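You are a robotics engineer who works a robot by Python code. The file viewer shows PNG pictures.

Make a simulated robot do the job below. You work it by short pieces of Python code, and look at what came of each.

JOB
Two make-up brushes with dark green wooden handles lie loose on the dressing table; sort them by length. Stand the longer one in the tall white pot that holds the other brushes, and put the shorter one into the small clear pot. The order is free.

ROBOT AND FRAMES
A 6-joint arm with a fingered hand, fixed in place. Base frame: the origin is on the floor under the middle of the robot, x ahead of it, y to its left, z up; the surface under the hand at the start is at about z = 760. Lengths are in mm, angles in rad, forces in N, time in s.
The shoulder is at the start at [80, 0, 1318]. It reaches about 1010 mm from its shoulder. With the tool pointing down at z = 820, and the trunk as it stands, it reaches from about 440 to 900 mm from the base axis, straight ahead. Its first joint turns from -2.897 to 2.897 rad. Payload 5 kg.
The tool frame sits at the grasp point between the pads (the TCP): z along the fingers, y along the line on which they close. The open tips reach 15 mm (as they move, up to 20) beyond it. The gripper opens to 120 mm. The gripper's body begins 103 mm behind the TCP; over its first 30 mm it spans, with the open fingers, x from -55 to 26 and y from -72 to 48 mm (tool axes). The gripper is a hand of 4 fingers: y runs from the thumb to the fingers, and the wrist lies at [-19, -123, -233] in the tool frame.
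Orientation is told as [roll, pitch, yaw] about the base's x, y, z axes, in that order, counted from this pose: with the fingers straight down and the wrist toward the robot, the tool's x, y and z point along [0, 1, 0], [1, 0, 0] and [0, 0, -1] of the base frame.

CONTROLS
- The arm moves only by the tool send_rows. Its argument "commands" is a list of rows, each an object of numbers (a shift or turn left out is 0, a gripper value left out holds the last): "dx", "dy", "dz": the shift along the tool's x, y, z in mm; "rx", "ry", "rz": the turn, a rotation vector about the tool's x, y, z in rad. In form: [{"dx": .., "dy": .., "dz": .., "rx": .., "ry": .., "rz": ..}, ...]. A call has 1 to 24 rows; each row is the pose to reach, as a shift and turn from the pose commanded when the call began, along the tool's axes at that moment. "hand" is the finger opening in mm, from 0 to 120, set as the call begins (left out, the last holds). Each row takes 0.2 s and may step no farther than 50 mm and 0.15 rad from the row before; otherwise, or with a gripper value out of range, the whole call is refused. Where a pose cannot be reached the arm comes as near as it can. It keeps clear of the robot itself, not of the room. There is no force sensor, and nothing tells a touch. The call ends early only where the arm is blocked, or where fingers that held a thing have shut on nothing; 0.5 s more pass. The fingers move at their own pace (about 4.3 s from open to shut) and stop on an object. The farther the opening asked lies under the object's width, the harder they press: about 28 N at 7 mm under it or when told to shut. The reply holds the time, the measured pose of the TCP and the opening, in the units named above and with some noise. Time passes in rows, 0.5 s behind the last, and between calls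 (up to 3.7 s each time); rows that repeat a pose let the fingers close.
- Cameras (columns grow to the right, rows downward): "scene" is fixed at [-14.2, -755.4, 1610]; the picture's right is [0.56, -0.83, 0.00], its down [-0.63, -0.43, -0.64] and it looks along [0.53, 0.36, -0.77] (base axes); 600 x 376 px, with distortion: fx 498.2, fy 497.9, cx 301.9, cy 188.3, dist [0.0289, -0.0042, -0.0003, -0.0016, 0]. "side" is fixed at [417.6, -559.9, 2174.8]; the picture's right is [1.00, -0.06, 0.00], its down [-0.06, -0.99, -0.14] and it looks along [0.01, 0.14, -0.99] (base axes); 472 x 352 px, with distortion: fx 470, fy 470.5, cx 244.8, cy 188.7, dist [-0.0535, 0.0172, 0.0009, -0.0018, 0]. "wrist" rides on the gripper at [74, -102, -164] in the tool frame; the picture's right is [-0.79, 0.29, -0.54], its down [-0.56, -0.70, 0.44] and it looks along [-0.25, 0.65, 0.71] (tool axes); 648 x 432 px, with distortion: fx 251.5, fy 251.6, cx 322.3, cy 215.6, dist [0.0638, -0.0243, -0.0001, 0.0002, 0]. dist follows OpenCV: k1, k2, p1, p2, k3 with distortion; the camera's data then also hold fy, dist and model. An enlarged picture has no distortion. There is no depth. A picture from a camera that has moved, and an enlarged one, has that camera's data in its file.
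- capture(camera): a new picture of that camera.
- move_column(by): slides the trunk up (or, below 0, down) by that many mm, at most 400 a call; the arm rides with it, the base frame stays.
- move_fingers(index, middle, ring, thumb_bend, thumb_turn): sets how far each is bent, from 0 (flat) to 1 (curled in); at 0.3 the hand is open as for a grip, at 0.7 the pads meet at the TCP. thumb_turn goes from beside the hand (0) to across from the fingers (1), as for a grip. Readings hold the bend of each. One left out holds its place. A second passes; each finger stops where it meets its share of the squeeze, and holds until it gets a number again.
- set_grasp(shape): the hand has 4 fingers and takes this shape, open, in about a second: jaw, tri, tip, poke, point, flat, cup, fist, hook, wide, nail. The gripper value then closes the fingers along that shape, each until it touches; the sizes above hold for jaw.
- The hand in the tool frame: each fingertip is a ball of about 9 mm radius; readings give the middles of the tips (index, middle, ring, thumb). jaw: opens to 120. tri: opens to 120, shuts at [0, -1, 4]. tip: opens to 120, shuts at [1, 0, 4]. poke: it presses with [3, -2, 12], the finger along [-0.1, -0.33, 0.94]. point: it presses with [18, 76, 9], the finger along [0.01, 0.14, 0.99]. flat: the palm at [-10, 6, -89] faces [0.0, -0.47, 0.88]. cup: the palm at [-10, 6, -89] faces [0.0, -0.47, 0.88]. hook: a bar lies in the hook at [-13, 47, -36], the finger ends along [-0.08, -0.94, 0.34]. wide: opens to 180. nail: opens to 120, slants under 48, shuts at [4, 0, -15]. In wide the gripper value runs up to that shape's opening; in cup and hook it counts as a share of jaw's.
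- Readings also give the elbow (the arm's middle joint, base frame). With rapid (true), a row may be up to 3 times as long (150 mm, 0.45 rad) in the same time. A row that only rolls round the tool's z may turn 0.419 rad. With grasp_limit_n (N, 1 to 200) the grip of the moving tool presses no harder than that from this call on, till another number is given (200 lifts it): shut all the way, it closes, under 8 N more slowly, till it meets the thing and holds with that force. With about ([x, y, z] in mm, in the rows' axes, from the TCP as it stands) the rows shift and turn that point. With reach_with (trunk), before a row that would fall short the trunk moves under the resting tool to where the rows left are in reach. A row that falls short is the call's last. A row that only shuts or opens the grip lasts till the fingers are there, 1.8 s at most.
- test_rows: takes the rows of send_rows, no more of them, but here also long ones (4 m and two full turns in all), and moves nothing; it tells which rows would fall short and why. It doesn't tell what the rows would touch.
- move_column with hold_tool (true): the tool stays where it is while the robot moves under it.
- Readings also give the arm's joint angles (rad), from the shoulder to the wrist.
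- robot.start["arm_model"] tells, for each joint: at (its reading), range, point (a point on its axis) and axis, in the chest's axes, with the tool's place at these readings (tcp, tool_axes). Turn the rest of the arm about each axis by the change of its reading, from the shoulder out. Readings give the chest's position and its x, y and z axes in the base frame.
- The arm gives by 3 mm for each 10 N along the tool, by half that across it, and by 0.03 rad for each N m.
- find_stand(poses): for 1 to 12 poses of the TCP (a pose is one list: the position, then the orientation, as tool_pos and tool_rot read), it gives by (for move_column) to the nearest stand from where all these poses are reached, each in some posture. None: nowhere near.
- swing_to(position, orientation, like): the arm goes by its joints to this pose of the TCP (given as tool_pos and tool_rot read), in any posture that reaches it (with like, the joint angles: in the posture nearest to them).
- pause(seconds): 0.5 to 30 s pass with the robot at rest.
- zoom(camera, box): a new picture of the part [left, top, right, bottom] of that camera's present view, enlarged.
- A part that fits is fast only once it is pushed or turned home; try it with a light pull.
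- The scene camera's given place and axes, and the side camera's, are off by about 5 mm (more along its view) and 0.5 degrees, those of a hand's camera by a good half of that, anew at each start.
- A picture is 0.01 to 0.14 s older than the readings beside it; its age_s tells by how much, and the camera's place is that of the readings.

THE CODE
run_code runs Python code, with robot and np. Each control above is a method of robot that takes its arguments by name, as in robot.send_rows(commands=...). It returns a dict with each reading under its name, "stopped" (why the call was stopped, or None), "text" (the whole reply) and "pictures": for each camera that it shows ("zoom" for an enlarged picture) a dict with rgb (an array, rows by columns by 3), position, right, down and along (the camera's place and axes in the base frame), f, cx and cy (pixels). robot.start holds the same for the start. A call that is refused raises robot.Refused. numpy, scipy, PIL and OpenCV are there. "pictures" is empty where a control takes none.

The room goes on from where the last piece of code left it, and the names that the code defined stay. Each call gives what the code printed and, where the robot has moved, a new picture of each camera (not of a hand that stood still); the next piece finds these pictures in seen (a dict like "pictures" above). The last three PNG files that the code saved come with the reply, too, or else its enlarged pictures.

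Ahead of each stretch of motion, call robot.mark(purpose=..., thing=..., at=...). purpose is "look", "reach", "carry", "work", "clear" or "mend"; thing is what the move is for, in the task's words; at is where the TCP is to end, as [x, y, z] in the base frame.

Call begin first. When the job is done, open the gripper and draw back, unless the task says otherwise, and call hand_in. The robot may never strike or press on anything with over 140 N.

Request:
begin()

```text
The code runs in /workdir/runs/start0.
time: 0.0
tool_pos: [586.1, -408.3, 1096.3]
tool_rot: [0.002, 0.0, -0.001]
finger_gap: 119.7
shape: jaw
bend: [0.3, 0.3, 0.3, 0.3, 0.97]
fingertips: [[8.0, 68.4, 3.1], [-13.7, 68.8, 4.6], [-36.5, 68.8, 0.2], [-0.1, -69.4, 1.3]]
joint angles: [0.84, 0.869, 0.0, 1.613, 0.506, -1.967, -0.517]
elbow: [303.9, -249.5, 1084.5]
trunk travel left (down, up): [-597.0, 243.0]
chest position: [-0.4, 0.1, 1316.5]
chest axes: [[1.0, 0.0, -0.0001], [0.0, 1.0, 0.0002], [0.0001, -0.0002, 1.0]]
at 0 s; pictures: scene, wrist, side
```

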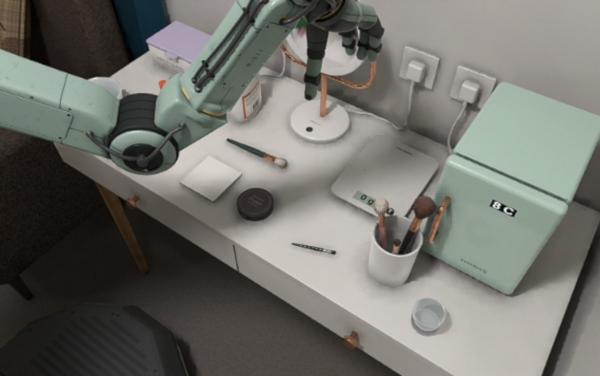

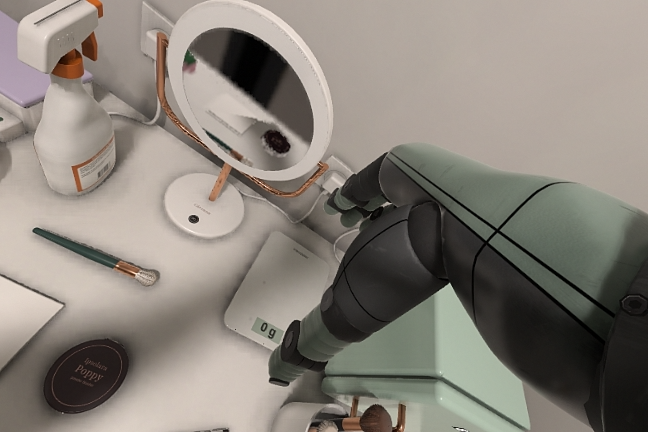

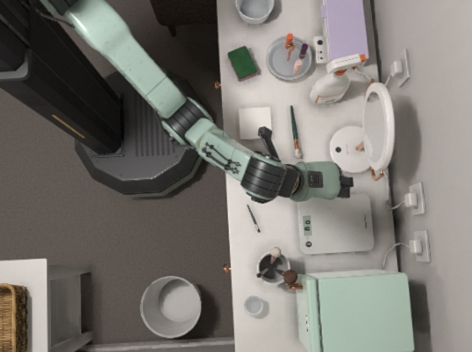

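```python
print(robot.start.keys())
print(robot.start['arm_model'])
for k,v in robot.start['pictures'].items():
    print(k,{a:b for a,b in v.items() if a!='rgb'})
z1=robot.zoom(camera='scene',box=[200,110,380,270])
z2=robot.zoom(camera='side',box=[220,0,400,170])
z3=robot.zoom(camera='side',box=[220,170,380,330])
```

```text
dict_keys(['stopped', 'text', 'time', 'tool_pos', 'tool_rot', 'finger_gap', 'shape', 'bend', 'fingertips', 'joint angles', 'elbow', 'trunk travel left (down, up)', 'chest position', 'chest axes', 'pictures', 'arm_model'])
{'at': [0.83933, 0.87005, 0.0, 1.61303, 0.50667, -1.96664, -0.51627], 'range': [[-2.86234, 2.86234], [-1.15192, 2.16421], [0.0, 0.0], [0.03491, 2.56563], [-2.86234, 2.86234], [-2.00713, 2.00713], [-3.00197, 3.00197]], 'point': [[79.9, 0.2, 105.1], [79.9, 0.2, 0.1], [142.3, -69.3, -78.7], [304.4, -250.0, -232.8], [369.4, -322.3, -170.5], [463.8, -427.5, 12.4], [505.9, -427.5, -43.5]], 'axis': [[0.0001, -0.0002, -1.0], [-0.7442, -0.668, 0.0], [0.0, 0.0, 0.0], [-0.7442, -0.668, 0.0], [0.4087, -0.4553, 0.791], [-0.3943, -0.8697, -0.2969], [0.6019, -0.0002, -0.7986]], 'slides': [False, False, False, False, False, False, False], 'tcp': [586.8, -408.1, -220.6], 'tool_axes': [[0.0001, 1.0, -0.0002], [1.0, -0.0001, 0.0001], [0.0001, -0.0002, -1.0]]}
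scene {'position': array([ -14.2, -755.4, 1610. ]), 'right': array([ 0.5644, -0.8255,  0.    ]), 'down': array([-0.6349, -0.4341, -0.6391]), 'along': array([ 0.5276,  0.3608, -0.7691]), 'f': 498.2, 'cx': 301.9, 'cy': 188.3, 'fy': 497.9, 'dist': array([ 0.0289, -0.0042, -0.0003, -0.0016,  0.    ]), 'model': 'radial', 'age_s': 0.066}
wrist {'position': array([ 484.7, -335.1, 1261.1]), 'right': array([ 0.2889, -0.7888,  0.5425]), 'down': array([-0.7   , -0.5607, -0.4423]), 'along': array([ 0.6531, -0.2519, -0.7141]), 'f': 251.5, 'cx': 322.3, 'cy': 215.6, 'fy': 251.6, 'dist': array([ 0.0638, -0.0243, -0.0001,  0.0002,  0.    ]), 'model': 'radial', 'age_s': 0.03}
side {'position': array([ 417.6, -559.9, 2174.8]), 'right': array([ 0.9982, -0.0595,  0.    ]), 'down': array([-0.0589, -0.9888, -0.137 ]), 'along': array([ 0.0081,  0.1367, -0.9906]), 'f': 470.0, 'cx': 244.8, 'cy': 188.7, 'fy': 470.5, 'dist': array([-0.0535,  0.0172,  0.0009, -0.0018,  0.    ]), 'model': 'radial', 'age_s': 0.075}
at 0 s; pictures: 002_zoom.png, 003_zoom.png, 004_zoom.png
```

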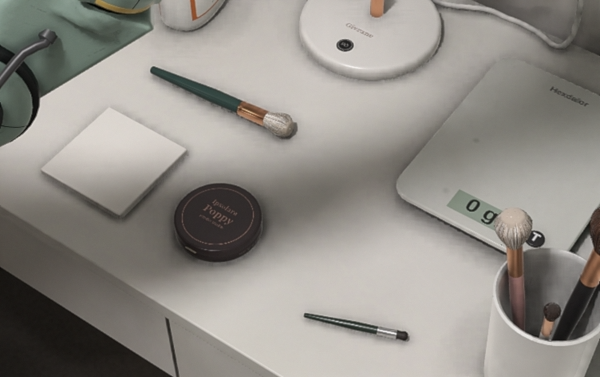

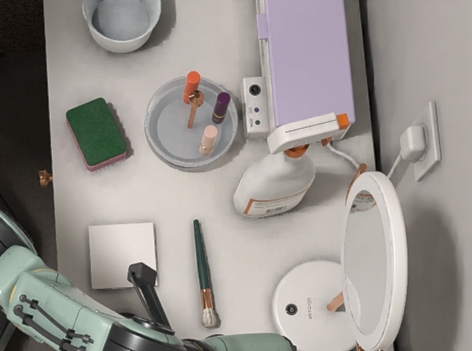

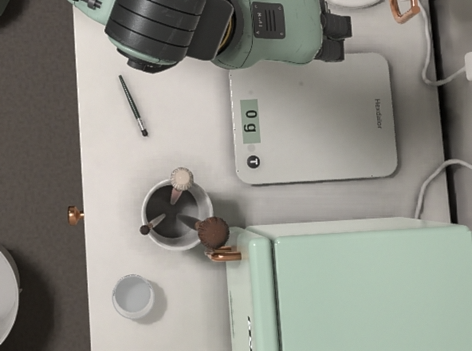

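```python
from PIL import Image
import cv2
Z={}
def zm(name,cam,box):
    r=robot.zoom(camera=cam,box=box); p=r['pictures']['zoom']; Z[name]=p
    Image.fromarray(p['rgb']).save(name+'.png')
    print(name,p['rgb'].shape,{a:b for a,b in p.items() if a!='rgb'})
    return p
zm('sc_pots','scene',[340,185,480,345])
zm('sd_pots','side',[235,240,315,325])
zm('sc_short','scene',[280,225,350,270])
```

```text
sc_pots (377, 600, 3) {'position': array([ -14.2, -755.4, 1610. ]), 'right': array([ 0.5644, -0.8255,  0.    ]), 'down': array([-0.6349, -0.4341, -0.6391]), 'along': array([ 0.5276,  0.3608, -0.7691]), 'f': 1174.5, 'cx': 45.4, 'cy': 7.6, 'age_s': 0.066}
sd_pots (351, 472, 3) {'position': array([ 417.6, -559.9, 2174.8]), 'right': array([ 0.9982, -0.0595,  0.    ]), 'down': array([-0.0589, -0.9888, -0.137 ]), 'along': array([ 0.0081,  0.1367, -0.9906]), 'f': 1924.9, 'cx': 111.3, 'cy': -210.0, 'age_s': 0.075}
sc_short (377, 600, 3) {'position': array([ -14.2, -755.4, 1610. ]), 'right': array([ 0.5644, -0.8255,  0.    ]), 'down': array([-0.6349, -0.4341, -0.6391]), 'along': array([ 0.5276,  0.3608, -0.7691]), 'f': 4163.1, 'cx': 190.4, 'cy': -306.6, 'age_s': 0.066}
at 0 s; pictures: sc_pots.png, sd_pots.png, sc_short.png
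```

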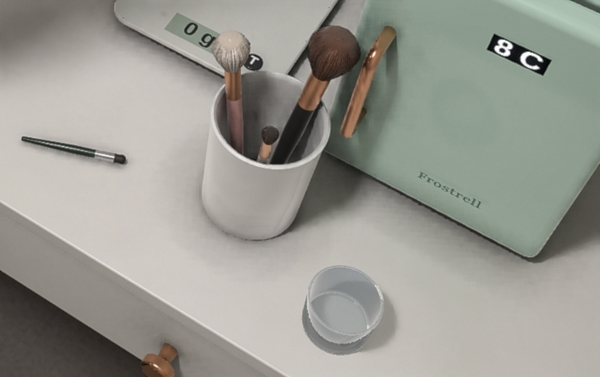

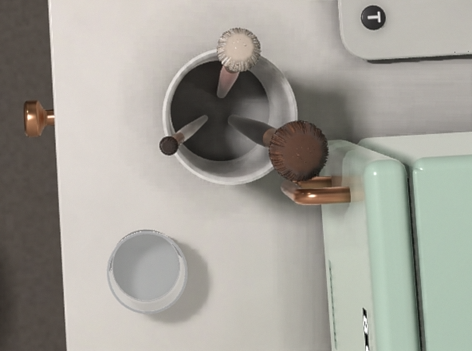

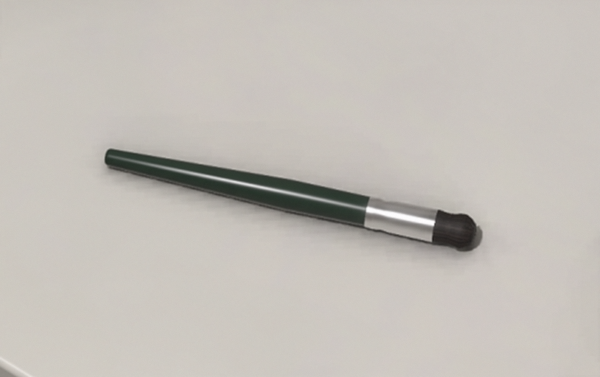

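```python
zm('sc_long','scene',[215,125,300,180])
zm('sd_long','side',[260,98,340,166])
zm('sd_short','side',[225,195,285,240])
```

```text
sc_long (377, 600, 3) {'position': array([ -14.2, -755.4, 1610. ]), 'right': array([ 0.5644, -0.8255,  0.    ]), 'down': array([-0.6349, -0.4341, -0.6391]), 'along': array([ 0.5276,  0.3608, -0.7691]), 'f': 3412.7, 'cx': 603.7, 'cy': 433.4, 'age_s': 0.066}
sd_long (351, 472, 3) {'position': array([ 417.6, -559.9, 2174.8]), 'right': array([ 0.9982, -0.0595,  0.    ]), 'down': array([-0.0589, -0.9888, -0.137 ]), 'along': array([ 0.0081,  0.1367, -0.9906]), 'f': 2408.6, 'cx': -48.4, 'cy': 466.9, 'age_s': 0.075}
sd_short (351, 472, 3) {'position': array([ 417.6, -559.9, 2174.8]), 'right': array([ 0.9982, -0.0595,  0.    ]), 'down': array([-0.0589, -0.9888, -0.137 ]), 'along': array([ 0.0081,  0.1367, -0.9906]), 'f': 3664.9, 'cx': 156.1, 'cy': -49.0, 'age_s': 0.075}
at 0 s; pictures: sc_long.png, sd_long.png, sd_short.png
```

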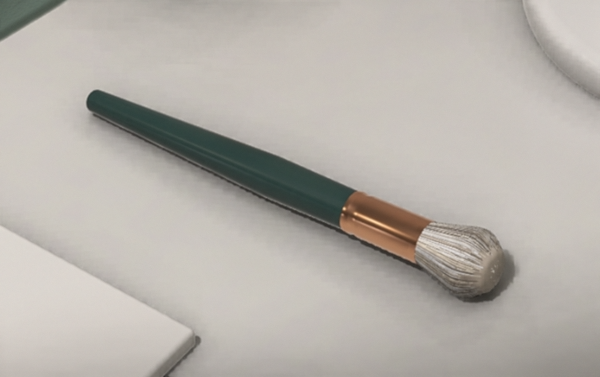

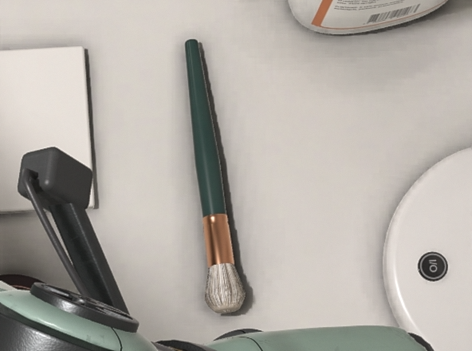

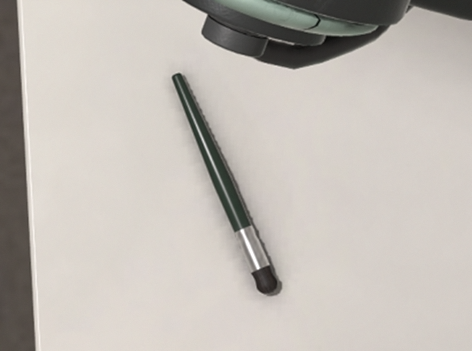

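```python
np.set_printoptions(precision=2,suppress=True,linewidth=150)
def ray(p,u,v):
    if 'dist' in p:
        K=np.array([[p['f'],0,p['cx']],[0,p['fy'],p['cy']],[0,0,1]])
        x,y=cv2.undistortPoints(np.array([[[u,v]]],float),K,np.array(p['dist']))[0,0]
    else:
        x=(u-p['cx'])/p['f'];y=(v-p['cy'])/p['f']
    d=np.array(p['along'])+x*np.array(p['right'])+y*np.array(p['down'])
    return np.array(p['position'],float),d/np.linalg.norm(d)
def onz(p,u,v,z):
    o,d=ray(p,u,v); return o+d*(z-o[2])/d[2]
def tri(*obs):
    A=np.zeros((3,3));b=np.zeros(3);rs=[ray(*o) for o in obs]
    for o,d in rs:
        M=np.eye(3)-np.outer(d,d);A+=M;b+=M@o
    X=np.linalg.solve(A,b)
    return X,[round(float(np.linalg.norm(np.cross(X-o,d))),1) for o,d in rs]
def proj(p,X):
    X=np.atleast_2d(X)-p['position']
    c=np.stack([X@p['right'],X@p['down'],X@p['along']],1)
    if 'dist' in p:
        K=np.array([[p['f'],0,p['cx']],[0,p['fy'],p['cy']],[0,0,1]])
        return cv2.projectPoints(c,np.zeros(3),np.zeros(3),K,np.array(p['dist']))[0][:,0]
    return np.stack([p['cx']+p['f']*c[:,0]/c[:,2],p['cy']+p['f']*c[:,1]/c[:,2]],1)
print('long butt',tri((Z['sc_long'],91,100),(Z['sd_long'],191,41)))
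print('long fer0',tri((Z['sc_long'],350,212),(Z['sd_long'],214.5,215)))
print('long fer1',tri((Z['sc_long'],425,243),(Z['sd_long'],221,264)))
print('long tip',tri((Z['sc_long'],499,273),(Z['sd_long'],227,314)))
print('short butt',tri((Z['sc_short'],107,157),(Z['sd_short'],176.5,75)))
print('short fer0',tri((Z['sc_short'],367,212),(Z['sd_short'],243,229)))
print('short fer1',tri((Z['sc_short'],435,226),(Z['sd_short'],260,268)))
print('short tip',tri((Z['sc_short'],476,235),(Z['sd_short'],271,293)))
print('white brush head',tri((Z['sc_pots'],231,49),(Z['sd_pots'],238,48)))
print('brown brush head',tri((Z['sc_pots'],334,51),(Z['sd_pots'],298,150)))
print('small brush head',tri((Z['sc_pots'],270,134),(Z['sd_pots'],168,145)))
print('white rim c',tri((Z['sc_pots'],270,119),(Z['sd_pots'],230,117)))
print('clear rim c',tri((Z['sc_pots'],345,302),(Z['sd_pots'],147,272)))
zm('wr_long','wrist',[20,200,180,310])
zm('sc_white','scene',[360,190,445,290])
zm('sc_clear','scene',[400,290,460,340])
```

```text
long butt (array([ 592.67, -115.48,  757.76]), [4.4, 4.4])
long fer0 (array([ 598.44, -225.66,  761.02]), [4.7, 4.7])
long fer1 (array([ 599.84, -256.43,  762.95]), [4.8, 4.8])
long tip (array([ 600.43, -287.39,  766.43]), [4.4, 4.4])
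short butt (array([ 436.39, -417.2 ,  756.59]), [4.5, 4.5])
short fer0 (array([ 458.2 , -478.59,  758.04]), [4.5, 4.5])
short fer1 (array([ 463.82, -494.19,  758.45]), [4.6, 4.6])
short tip (array([ 467.32, -503.85,  758.45]), [4.4, 4.4])
white brush head (array([ 501.22, -563.94,  921.15]), [4.7, 4.7])
brown brush head (array([ 533.77, -630.04,  932.29]), [4.3, 4.3])
small brush head (array([ 451.99, -622.56,  918.98]), [4.3, 4.3])
white rim c (array([ 495.46, -608.26,  872.95]), [3.7, 3.7])
clear rim c (array([ 434.75, -714.97,  793.27]), [4.2, 4.2])
wr_long (436, 648, 3) {'position': array([ 484.7, -335.1, 1261.1]), 'right': array([ 0.29, -0.79,  0.54]), 'down': array([-0.7 , -0.56, -0.44]), 'along': array([ 0.65, -0.25, -0.71]), 'f': 1019.6, 'cx': 1194.9, 'cy': 62.1, 'age_s': 0.03}
sc_white (377, 600, 3) {'position': array([ -14.2, -755.4, 1610. ]), 'right': array([ 0.56, -0.83,  0.  ]), 'down': array([-0.63, -0.43, -0.64]), 'along': array([ 0.53,  0.36, -0.77]), 'f': 1876.8, 'cx': -78.8, 'cy': -6.4, 'age_s': 0.066}
sc_clear (377, 600, 3) {'position': array([ -14.2, -755.4, 1610. ]), 'right': array([ 0.56, -0.83,  0.  ]), 'down': array([-0.63, -0.43, -0.64]), 'along': array([ 0.53,  0.36, -0.77]), 'f': 3762.8, 'cx': -665.4, 'cy': -766.5, 'age_s': 0.066}
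at 0 s; pictures: wr_long.png, sc_white.png, sc_clear.png
```

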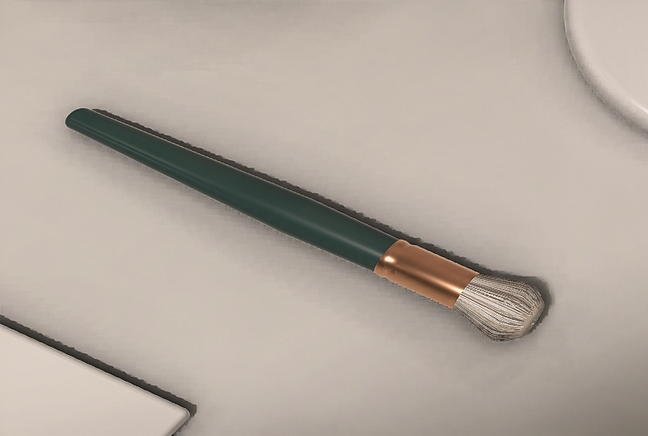

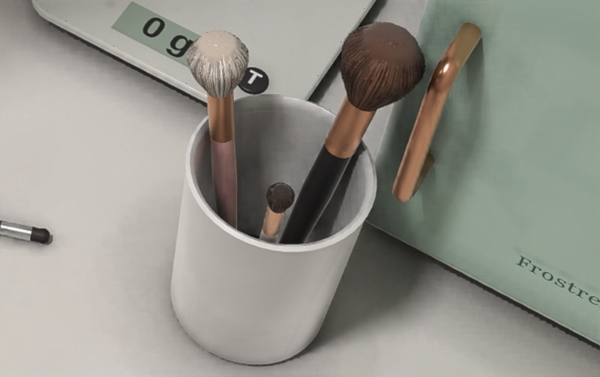

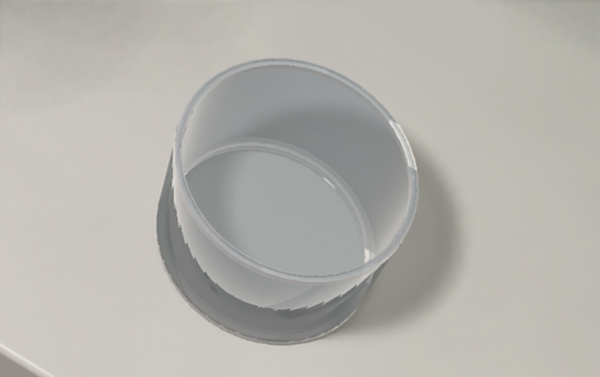

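```python
zm('sc_hand','scene',[285,0,405,110])
zm('sd_hand','side',[280,145,365,210])
zm('wr_hand','wrist',[240,130,480,400])
```

```text
sc_hand (377, 600, 3) {'position': array([ -14.2, -755.4, 1610. ]), 'right': array([ 0.56, -0.83,  0.  ]), 'down': array([-0.63, -0.43, -0.64]), 'along': array([ 0.53,  0.36, -0.77]), 'f': 1715.1, 'cx': 151.7, 'cy': 645.8, 'age_s': 0.066}
sd_hand (351, 472, 3) {'position': array([ 417.6, -559.9, 2174.8]), 'right': array([ 1.  , -0.06,  0.  ]), 'down': array([-0.06, -0.99, -0.14]), 'along': array([ 0.01,  0.14, -0.99]), 'f': 2525.8, 'cx': -183.4, 'cy': 236.0, 'age_s': 0.075}
wr_hand (436, 648, 3) {'position': array([ 484.7, -335.1, 1261.1]), 'right': array([ 0.29, -0.79,  0.54]), 'down': array([-0.7 , -0.56, -0.44]), 'along': array([ 0.65, -0.25, -0.71]), 'f': 415.0, 'cx': 264.0, 'cy': 139.9, 'age_s': 0.03}
at 0 s; pictures: sc_hand.png, sd_hand.png, wr_hand.png
```

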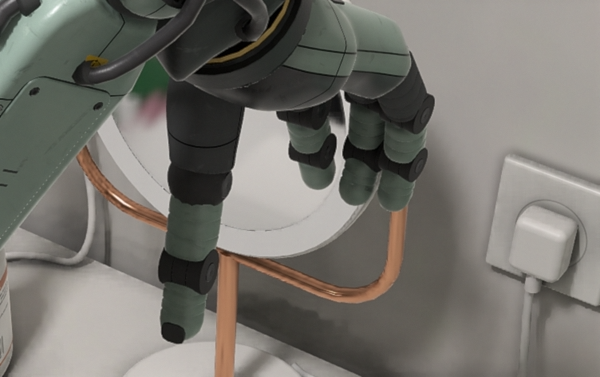

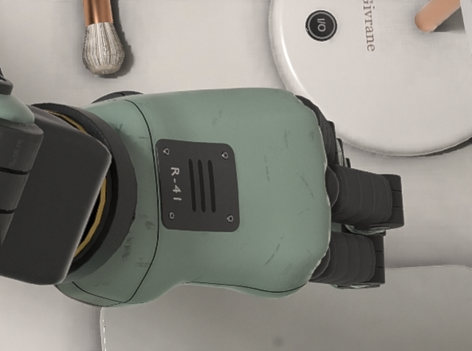

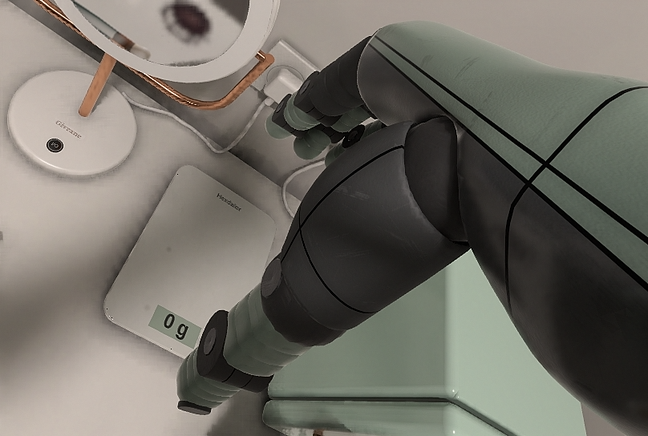

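```python
zm('sc_a','scene',[280,100,400,215])
zm('sd_a','side',[285,135,385,255])
zm('wr_a','wrist',[150,170,330,350])
```

```text
sc_a (377, 600, 3) {'position': array([ -14.2, -755.4, 1610. ]), 'right': array([ 0.56, -0.83,  0.  ]), 'down': array([-0.63, -0.43, -0.64]), 'along': array([ 0.53,  0.36, -0.77]), 'f': 1631.6, 'cx': 175.2, 'cy': 289.0, 'age_s': 0.066}
sd_a (351, 472, 3) {'position': array([ 417.6, -559.9, 2174.8]), 'right': array([ 1.  , -0.06,  0.  ]), 'down': array([-0.06, -0.99, -0.14]), 'along': array([ 0.01,  0.14, -0.99]), 'f': 1366.2, 'cx': -27.8, 'cy': 157.1, 'age_s': 0.075}
wr_a (436, 648, 3) {'position': array([ 484.7, -335.1, 1261.1]), 'right': array([ 0.29, -0.79,  0.54]), 'down': array([-0.7 , -0.56, -0.44]), 'along': array([ 0.65, -0.25, -0.71]), 'f': 617.2, 'cx': 520.9, 'cy': 111.5, 'age_s': 0.03}
at 0 s; pictures: sc_a.png, sd_a.png, wr_a.png
```

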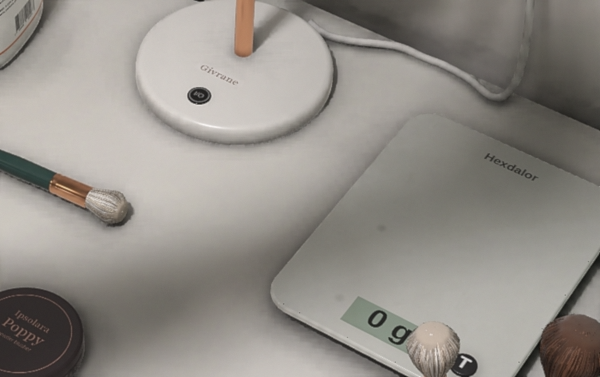

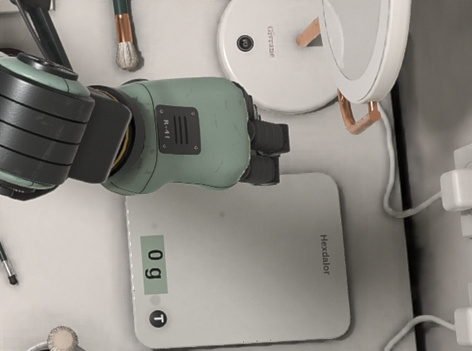

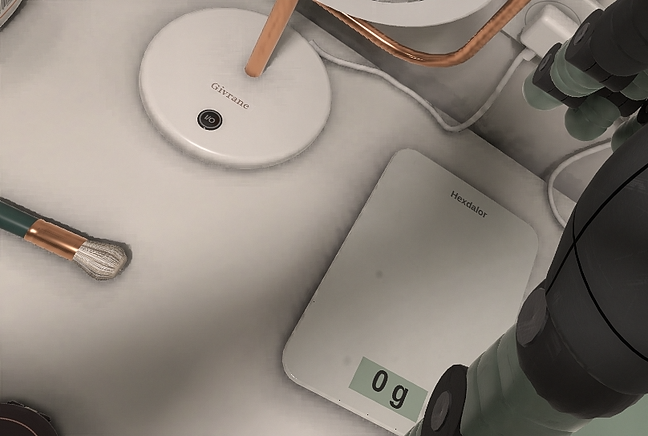

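```python
zm('sc_b','scene',[170,145,285,230])
zm('sd_b','side',[215,70,295,145])
zm('wr_b','wrist',[0,260,250,432])
```

```text
sc_b (377, 600, 3) {'position': array([ -14.2, -755.4, 1610. ]), 'right': array([ 0.56, -0.83,  0.  ]), 'down': array([-0.63, -0.43, -0.64]), 'along': array([ 0.53,  0.36, -0.77]), 'f': 2206.8, 'cx': 628.4, 'cy': 191.7, 'age_s': 0.066}
sd_b (351, 472, 3) {'position': array([ 417.6, -559.9, 2174.8]), 'right': array([ 1.  , -0.06,  0.  ]), 'down': array([-0.06, -0.99, -0.14]), 'along': array([ 0.01,  0.14, -0.99]), 'f': 2183.5, 'cx': 187.7, 'cy': 553.5, 'age_s': 0.075}
wr_b (436, 648, 3) {'position': array([ 484.7, -335.1, 1261.1]), 'right': array([ 0.29, -0.79,  0.54]), 'down': array([-0.7 , -0.56, -0.44]), 'along': array([ 0.65, -0.25, -0.71]), 'f': 645.5, 'cx': 820.3, 'cy': -109.7, 'age_s': 0.03}
at 0 s; pictures: sc_b.png, sd_b.png, wr_b.png
```

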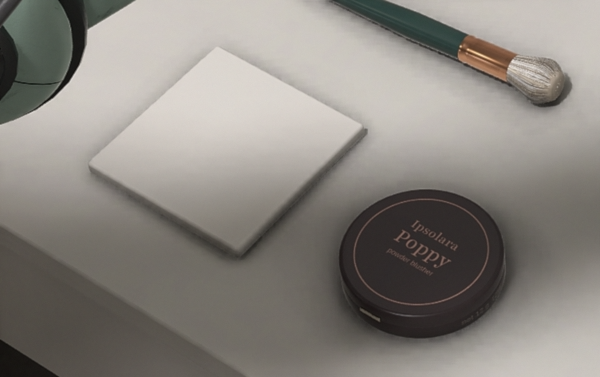

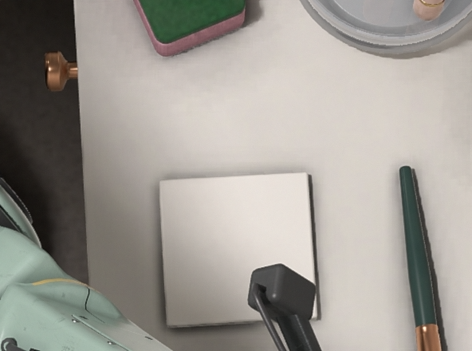

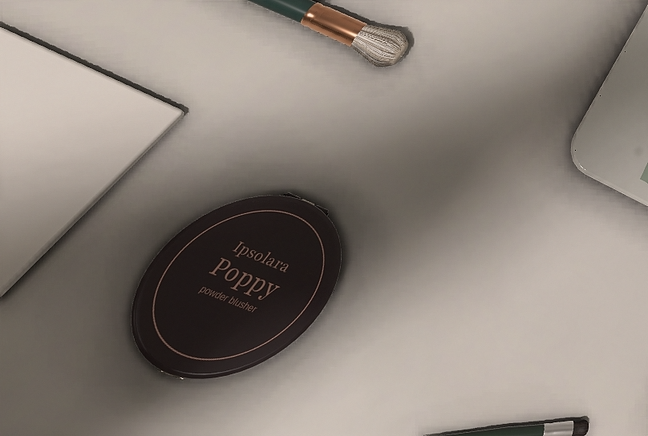

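```python
from scipy.spatial.transform import Rotation as Rot
from scipy.optimize import least_squares
R0=np.array([[0,1,0],[1,0,0],[0,0,-1]],float).T
def Rof(rpy): return Rot.from_euler('xyz',rpy).as_matrix()@R0
def rpyof(R): return Rot.from_matrix(R@R0.T).as_euler('xyz')
S=robot.start
P0=np.array(S['tool_pos']);Rs=Rof(S['tool_rot'])
tips=P0+np.array(S['fingertips'])@Rs.T
print(proj(Z['sc_hand'],tips));print(proj(Z['wr_hand'],tips))
feat={
'btn':[('sc_a',199,95.5),('sd_a',245,43.5),('wr_a',209.5,119.5)],
'spot':[('sc_a',381.5,228),('sd_a',222,214),('wr_a',379.5,274)],
'hex':[('sc_a',511,167),('sd_a',325,255),('wr_a',469,204.5)],
'zero':[('sc_a',377,319),('sd_a',155,254.5),('wr_a',379.5,381)],
'lcd1':[('sc_a',358,296),('sd_a',163.5,235),('wr_a',363,356)],
'T':[('sc_a',464,364),('sd_a',158,319)],
'lb':[('sc_long',91,100),('sd_long',191,41),('wr_long',71,118)],
'lf0':[('sc_long',350,212),('sd_long',214.5,215),('wr_long',387,257)],
'lf1':[('sc_long',425,243),('sd_long',221,264),('wr_long',466,290.5)],
'pad1':[('sc_b',217,46),('sd_b',307,173)],
'pad2':[('sc_b',90,164),('sd_b',160,181)],
'pad3':[('sc_b',238,250),('sd_b',168,326)],
'pad4':[('sc_b',363,125),('wr_b',183,112)],
'poppy':[('sc_b',422,250),('wr_b',241,281)],
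'sb':[('sc_short',107,157),('sd_short',176.5,75)],
'sf0':[('sc_short',367,212),('sd_short',243,229),('wr_b',544,430)],
'sf1':[('sc_short',435,226),('sd_short',260,268),('wr_b',573,428)],
'st':[('sc_short',476,235),('sd_short',271,293)],
'wh':[('sc_pots',231,49),('sd_pots',238,48)],
'bh':[('sc_pots',334,51),('sd_pots',298,150)],
'sh':[('sc_pots',270,134),('sd_pots',168,145)],
'cr':[('sc_pots',345,302),('sd_pots',147,272)],
}
known=[('sc_hand',317,174,tips[0]),('sc_hand',356,191,tips[1]),('sc_hand',395,195,tips[2]),('sc_hand',181,322,tips[3]),
       ('wr_hand',279,125,tips[0]),('wr_hand',309,145,tips[1])]
camidx={'sc':0,'sd':1,'wr':2}
def corr(name,par,p=None):
    p=dict(p or Z[name]);i=camidx[name[:2]];q=par[6*i:6*i+6]
    A=np.stack([p['right'],p['down'],p['along']],1)
    p['position']=np.array(p['position'])+A@q[:3]
    A=A@Rot.from_rotvec(q[3:]).as_matrix()
    p['right'],p['down'],p['along']=A.T
    return p
def solveBA():
    names=list(feat)
    X0=np.array([tri(*[(Z[n],u,v) for n,u,v in feat[k]])[0] for k in names])
    def res(x):
        par=x[:18];X=x[18:].reshape(-1,3);r=[]
        C={}
        for k,Xi in zip(names,X):
            for n,u,v in feat[k]:
                if n not in C:C[n]=corr(n,par)
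                o,d=ray(C[n],u,v);r+=list(np.cross(Xi-o,d)/0.6)
        for n,u,v,Xi in known:
            o,d=ray(corr(n,par),u,v);r+=list(np.cross(Xi-o,d)/1.5)
        sg=np.array([4,4,7,.007,.007,.007]*2+[2.5,2.5,3,.004,.004,.004])
        return np.r_[r,par/sg]
    s=least_squares(res,np.r_[np.zeros(18),X0.ravel()],x_scale=np.r_[[1,1,1,.001,.001,.001]*3,np.ones(X0.size)])
    cov=np.linalg.inv(s.jac.T@s.jac);sd=np.sqrt(np.diag(cov))
    print('cost',s.cost);print((s.x[:18].reshape(3,6)*[1,1,1,1000,1000,1000]))
    pts={k:s.x[18+3*i:21+3*i] for i,k in enumerate(names)}
    for i,k in enumerate(names):print(k,pts[k],sd[18+3*i:21+3*i])
    return s.x[:18],pts
par,pts=solveBA()
```

```text
[[316.37 160.76]
 [353.24 177.17]
 [393.47 185.08]
 [179.8  306.39]]
[[279.88 126.44]
 [306.22 147.36]
 [338.69 164.87]
 [203.3  381.94]]
cost 9.875399444300902
[[-0.75 -3.71 -0.75  2.52 -0.16 -0.55]
 [ 2.2   3.26  0.27 -1.22  3.17 -3.56]
 [-0.74  0.71  0.25 -0.35  2.2   0.97]]
btn [ 726.55 -268.82  778.32] [2.52 1.6  3.59]
spot [ 687.74 -446.05  778.79] [2.2  1.23 3.1 ]
hex [ 789.33 -493.43  779.65] [2.57 1.29 3.17]
zero [ 616.1  -483.44  778.48] [2.   1.27 3.01]
lcd1 [ 626.25 -463.56  778.31] [2.02 1.25 3.03]
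T [ 614.01 -548.74  780.59] [2.12 1.42 3.15]
lb [ 594.48 -119.58  767.38] [2.27 2.34 4.06]
lf0 [ 600.8  -229.08  769.91] [2.14 1.76 3.69]
lf1 [ 602.56 -259.44  771.41] [2.1  1.62 3.57]
pad1 [ 528.94 -120.51  769.6 ] [2.18 2.34 4.04]
pad2 [ 431.32 -120.56  768.15] [2.11 2.41 4.08]
pad3 [ 430.98 -219.51  769.27] [2.   1.98 3.8 ]
pad4 [ 529.57 -218.15  768.5 ] [2.   1.85 3.66]
poppy [ 475.53 -297.88  778.8 ] [1.84 1.55 3.24]
sb [ 440.58 -419.07  763.08] [1.91 1.5  3.46]
sf0 [ 463.02 -479.97  763.26] [1.85 1.43 3.1 ]
sf1 [ 468.55 -495.58  763.9 ] [1.86 1.44 3.09]
st [ 472.   -505.07  763.63] [1.94 1.48 3.35]
wh [ 505.78 -564.82  925.54] [1.83 1.33 2.51]
bh [ 538.73 -630.66  936.  ] [1.91 1.46 2.47]
sh [ 457.07 -623.35  922.39] [1.85 1.52 2.63]
cr [ 440.91 -715.79  794.74] [2.07 2.01 3.27]
at 0 s; pictures: none, as the robot has not moved
```

```python
zm('sd_white','side',[245,240,310,298]);zm('sd_clear','side',[225,280,290,335])
C={n:corr(n,par) for n in Z}
def fitcircle(obs,x0):
    def res(x):
        r=[]
        for n,pp in obs:
            for u,v in pp:
                X=onz(C[n],u,v,x[2]);r.append(np.hypot(X[0]-x[0],X[1]-x[1])-x[3])
        return r
    s=least_squares(res,x0);return s.x,np.std(s.fun)
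W,e=fitcircle([('sc_white',[(185,170),(378,185),(290,251),(270,95),(215,226),(350,231),(200,124)]),('sd_pots',[(162,117),(298,115),(230,185),(200,55),(182,165),(278,69)])],[500,-608,875,44]);print(W,e)
Cl,e=fitcircle([('sc_clear',[(173,155),(419,185),(280,58),(315,282),(210,238),(385,105),(205,85),(390,252)]),('sd_pots',[(107,272),(187,272),(147,230),(147,313)])],[440,-715,795,29]);print(Cl,e)
def overlay(name,curves,fn,p=None,sc=2):
    p=p or C[name];im=cv2.resize(p['rgb'],None,fx=sc,fy=sc,interpolation=cv2.INTER_CUBIC).copy()
    for c in curves:
        for q in proj(p,c): cv2.circle(im,(int(round((q[0]+.5)*sc-.5)),int(round((q[1]+.5)*sc-.5))),1,(255,0,0),-1)
    Image.fromarray(im).save(fn)
def circ(x,y,z,r,n=60):
    t=np.linspace(0,2*np.pi,n);return np.stack([x+r*np.cos(t),y+r*np.sin(t),z+0*t],1)
cv=[circ(*W),circ(W[0],W[1],760,W[3]),circ(*Cl),circ(Cl[0],Cl[1],760,Cl[3])]
overlay('sc_pots',cv,'o1.png');overlay('sd_pots',cv,'o2.png');overlay('sc_clear',cv,'o3.png')
```

```text
sd_white (351, 472, 3) {'position': array([ 417.6, -559.9, 2174.8]), 'right': array([ 1.  , -0.06,  0.  ]), 'down': array([-0.06, -0.99, -0.14]), 'along': array([ 0.01,  0.14, -0.99]), 'f': 2827.6, 'cx': 38.2, 'cy': -308.4, 'age_s': 0.075}
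sd_clear (351, 472, 3) {'position': array([ 417.6, -559.9, 2174.8]), 'right': array([ 1.  , -0.06,  0.  ]), 'down': array([-0.06, -0.99, -0.14]), 'along': array([ 0.01,  0.14, -0.99]), 'f': 2966.8, 'cx': 154.6, 'cy': -576.5, 'age_s': 0.075}
[ 500.4  -608.6   877.42   44.97] 0.5986117653911127
[ 440.92 -715.09  798.68   28.19] 0.27345923290351665
at 0 s; pictures: o1.png, o2.png, o3.png
```

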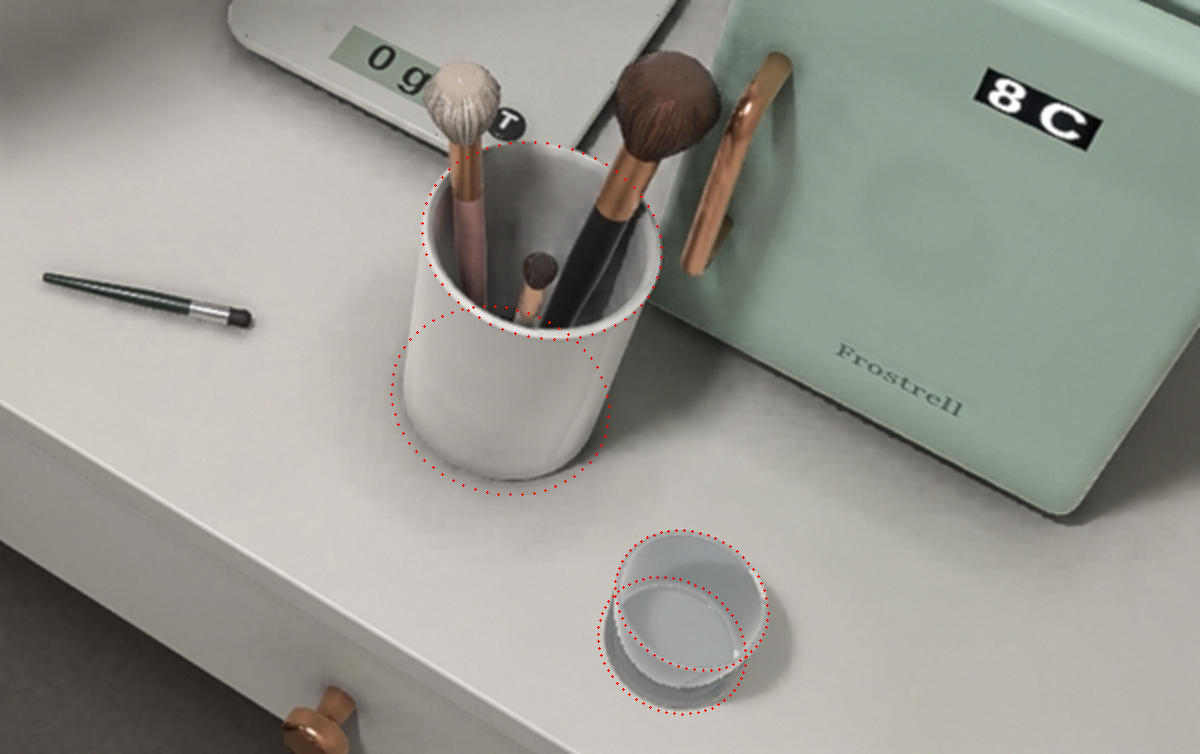

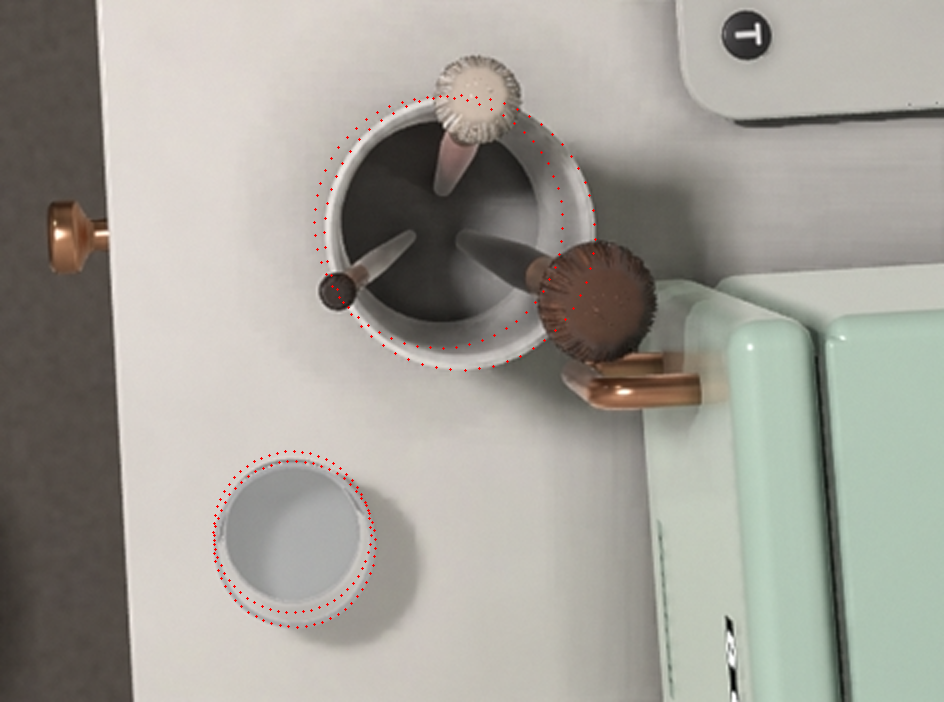

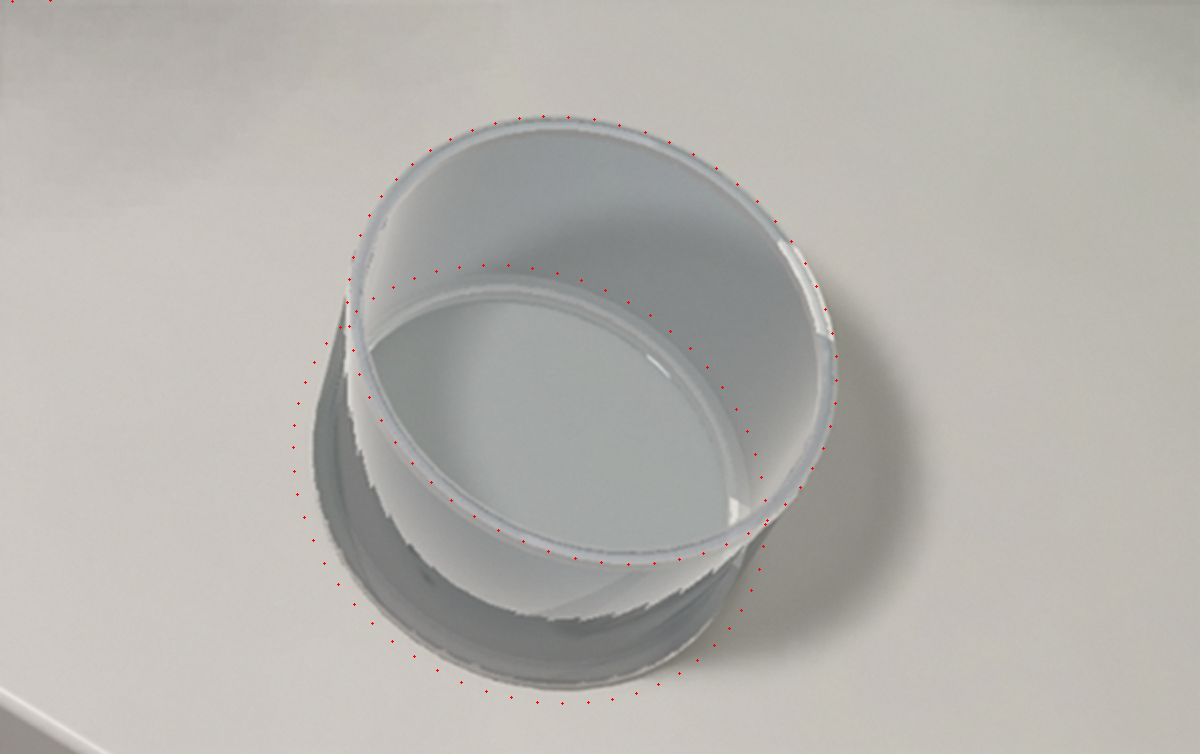

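```python
AM=S['arm_model'];q0=np.array(AM['at']);rng=np.array(AM['range'])
def fk(q,chest=np.array(S['chest position']),full=False):
    R=np.eye(3);t=np.zeros(3);pp=[]
    for i in range(7):
        a=np.array(AM['axis'][i]);p=np.array(AM['point'][i]);pp.append(R@p+t+chest)
        if np.linalg.norm(a)<.5: continue
        Ri=Rot.from_rotvec(a/np.linalg.norm(a)*(q[i]-q0[i])).as_matrix()
        t=t+R@(p-Ri@p);R=R@Ri
    P=R@np.array(AM['tcp'])+t+chest;RR=R@np.array(AM['tool_axes']).T
    return (P,RR,np.array(pp)) if full else (P,RR)
idx=[0,1,3,4,5,6]
def ik(P,R,qi=None,dz=0):
    qi=q0 if qi is None else np.array(qi);ch=np.array(S['chest position'])+[0,0,dz]
    def f(x):
        q=np.zeros(7);q[idx]=x;p,r=fk(q,ch);return np.r_[p-P,300*Rot.from_matrix(r@R.T).as_rotvec()]
    s=least_squares(f,np.clip(qi[idx],rng[idx,0]+1e-4,rng[idx,1]-1e-4),bounds=(rng[idx,0],rng[idx,1]))
    q=np.zeros(7);q[idx]=s.x;return q,round(float(np.linalg.norm(s.fun)),1)
def Rplace(az,tilt):
    # tool z heads to azimuth az, pitched 'tilt' below horizontal; tool x downwards
    z=np.array([np.cos(az)*np.cos(tilt),np.sin(az)*np.cos(tilt),-np.sin(tilt)]);y=np.array([-np.sin(az),np.cos(az),0]);return np.stack([np.cross(y,z),y,z],1)
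d=np.radians
print('pick long',ik(np.array([601,-245,756]),Rof([0,0,.058])))
print('pick long up',ik(np.array([601,-245,900]),Rof([0,0,.058])))
print('pick short',ik(np.array([462,-480,756]),Rof([0,0,.35])))
for az in(-60,-40,-20):
  for z in (900,1020):
    R=Rplace(d(az),d(-8));q,e=ik(np.array([480,-590,z]),R);print('white',az,z,q,e,fk(q,full=True)[2][[3,5]].ravel(),'cam',np.array([480,-590,z])+R@[74,-102,-164])
for az in(-70,-50,-30,-10):
  for t in (20,40):
    R=Rplace(d(az),d(t));P=np.array([445,-720,815]);q,e=ik(P,R);print('clear',az,t,q,e,fk(q,full=True)[2][[3,5]].ravel(),'cam',P+R@[74,-102,-164])
print('table edge',onz(C['sd_pots'],50,10,760),onz(C['sd_pots'],66,345,760))
print('butts',[onz(C['sd_pots'],u,v,767) for u,v in[(221,94),(204,118),(232,120)]])
```

```text
pick long (array([ 0.6 ,  0.27,  0.  ,  1.57,  0.39, -1.32, -0.65]), 0.0)
pick long up (array([ 0.6 ,  0.39,  0.  ,  1.84,  0.38, -1.68, -0.51]), 0.0)
pick short (array([ 1.1 ,  0.61,  0.  ,  1.03,  0.64, -1.55, -1.44]), 0.0)
white -60 900 [ 1.18  0.23  0.    1.46  1.46 -0.77 -3.  ] 39.8 [ 129.43 -121.86  929.52  258.92 -438.5   933.19] cam [ 315.61 -509.27  803.9 ]
white -60 1020 [ 1.2   0.28  0.    1.62  1.41 -0.81 -2.88] 0.0 [ 134.03 -138.06  935.65  256.76 -449.36 1006.84] cam [ 315.61 -509.27  923.9 ]
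white -40 900 [ 1.3   0.38  0.    1.29  1.53 -1.2  -3.  ] 58.9 [ 129.94 -180.19  953.11  222.03 -509.66  949.66] cam [ 297.92 -570.37  803.9 ]
white -40 1020 [ 1.31  0.45  0.    1.36  1.6  -1.24 -3.  ] 3.1 [ 134.31 -204.86  967.1   221.91 -532.77 1010.08] cam [ 297.92 -570.37  923.9 ]
white -20 900 [ 1.35  0.55  0.    1.08  1.56 -1.54 -3.  ] 86.9 [ 134.1  -238.    988.77  210.37 -570.85  967.83] cam [ 302.18 -633.83  803.9 ]
white -20 1020 [ 1.35  0.65  0.    1.08  1.65 -1.6  -3.  ] 29.9 [ 139.78 -271.18 1016.75  213.86 -604.81 1032.55] cam [ 302.18 -633.83  923.9 ]
clear -70 20 [ 1.27  0.59  0.    0.83  1.32 -0.71 -2.83] 0.0 [ 157.43 -247.15 1000.47  256.8  -562.6   912.96] cam [ 287.79 -586.29  801.55]
clear -70 40 [ 1.26  0.73  0.    0.79  0.92 -0.91 -2.28] 0.0 [ 170.32 -284.92 1037.95  272.65 -606.12  979.67] cam [ 289.91 -592.13  863.73]
clear -50 20 [ 1.35  0.76  0.    0.59  1.33 -1.07 -3.  ] 25.4 [ 147.73 -300.89 1048.51  219.06 -615.68  935.12] cam [ 251.54 -648.12  801.55]
clear -50 40 [ 1.32  1.02  0.    0.21  1.12 -1.08 -2.82] 15.3 [ 168.87 -355.8  1136.47  243.68 -653.69  985.78] cam [ 255.53 -652.89  863.73]
clear -30 20 [ 1.37  0.83  0.    0.55  1.22 -1.34 -3.  ] 78.8 [ 143.58 -321.09 1071.97  207.6  -642.02  972.25] cam [ 238.62 -718.63  801.55]
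clear -30 40 [ 1.34  1.05  0.    0.21  1.04 -1.31 -2.97] 63.0 [ 163.27 -362.53 1147.55  233.4  -666.06 1006.14] cam [ 244.01 -721.74  863.73]
clear -10 20 [ 1.37  0.88  0.    0.57  1.14 -1.57 -3.  ] 138.6 [ 145.9  -331.5  1086.94  211.21 -657.72 1007.21] cam [ 250.59 -789.29  801.55]
clear -10 40 [ 1.33  1.03  0.    0.34  0.91 -1.53 -3.  ] 113.9 [ 167.17 -358.88 1141.83  244.43 -675.17 1036.81] cam [ 256.72 -790.37  863.73]
table edge [ 381.78 -529.42  760.  ] [ 380.81 -767.19  760.  ]
butts [array([ 502.13, -596.76,  767.  ]), array([ 488.79, -613.13,  767.  ]), array([ 508.86, -615.69,  767.  ])]
at 0 s; pictures: none, as the robot has not moved
```

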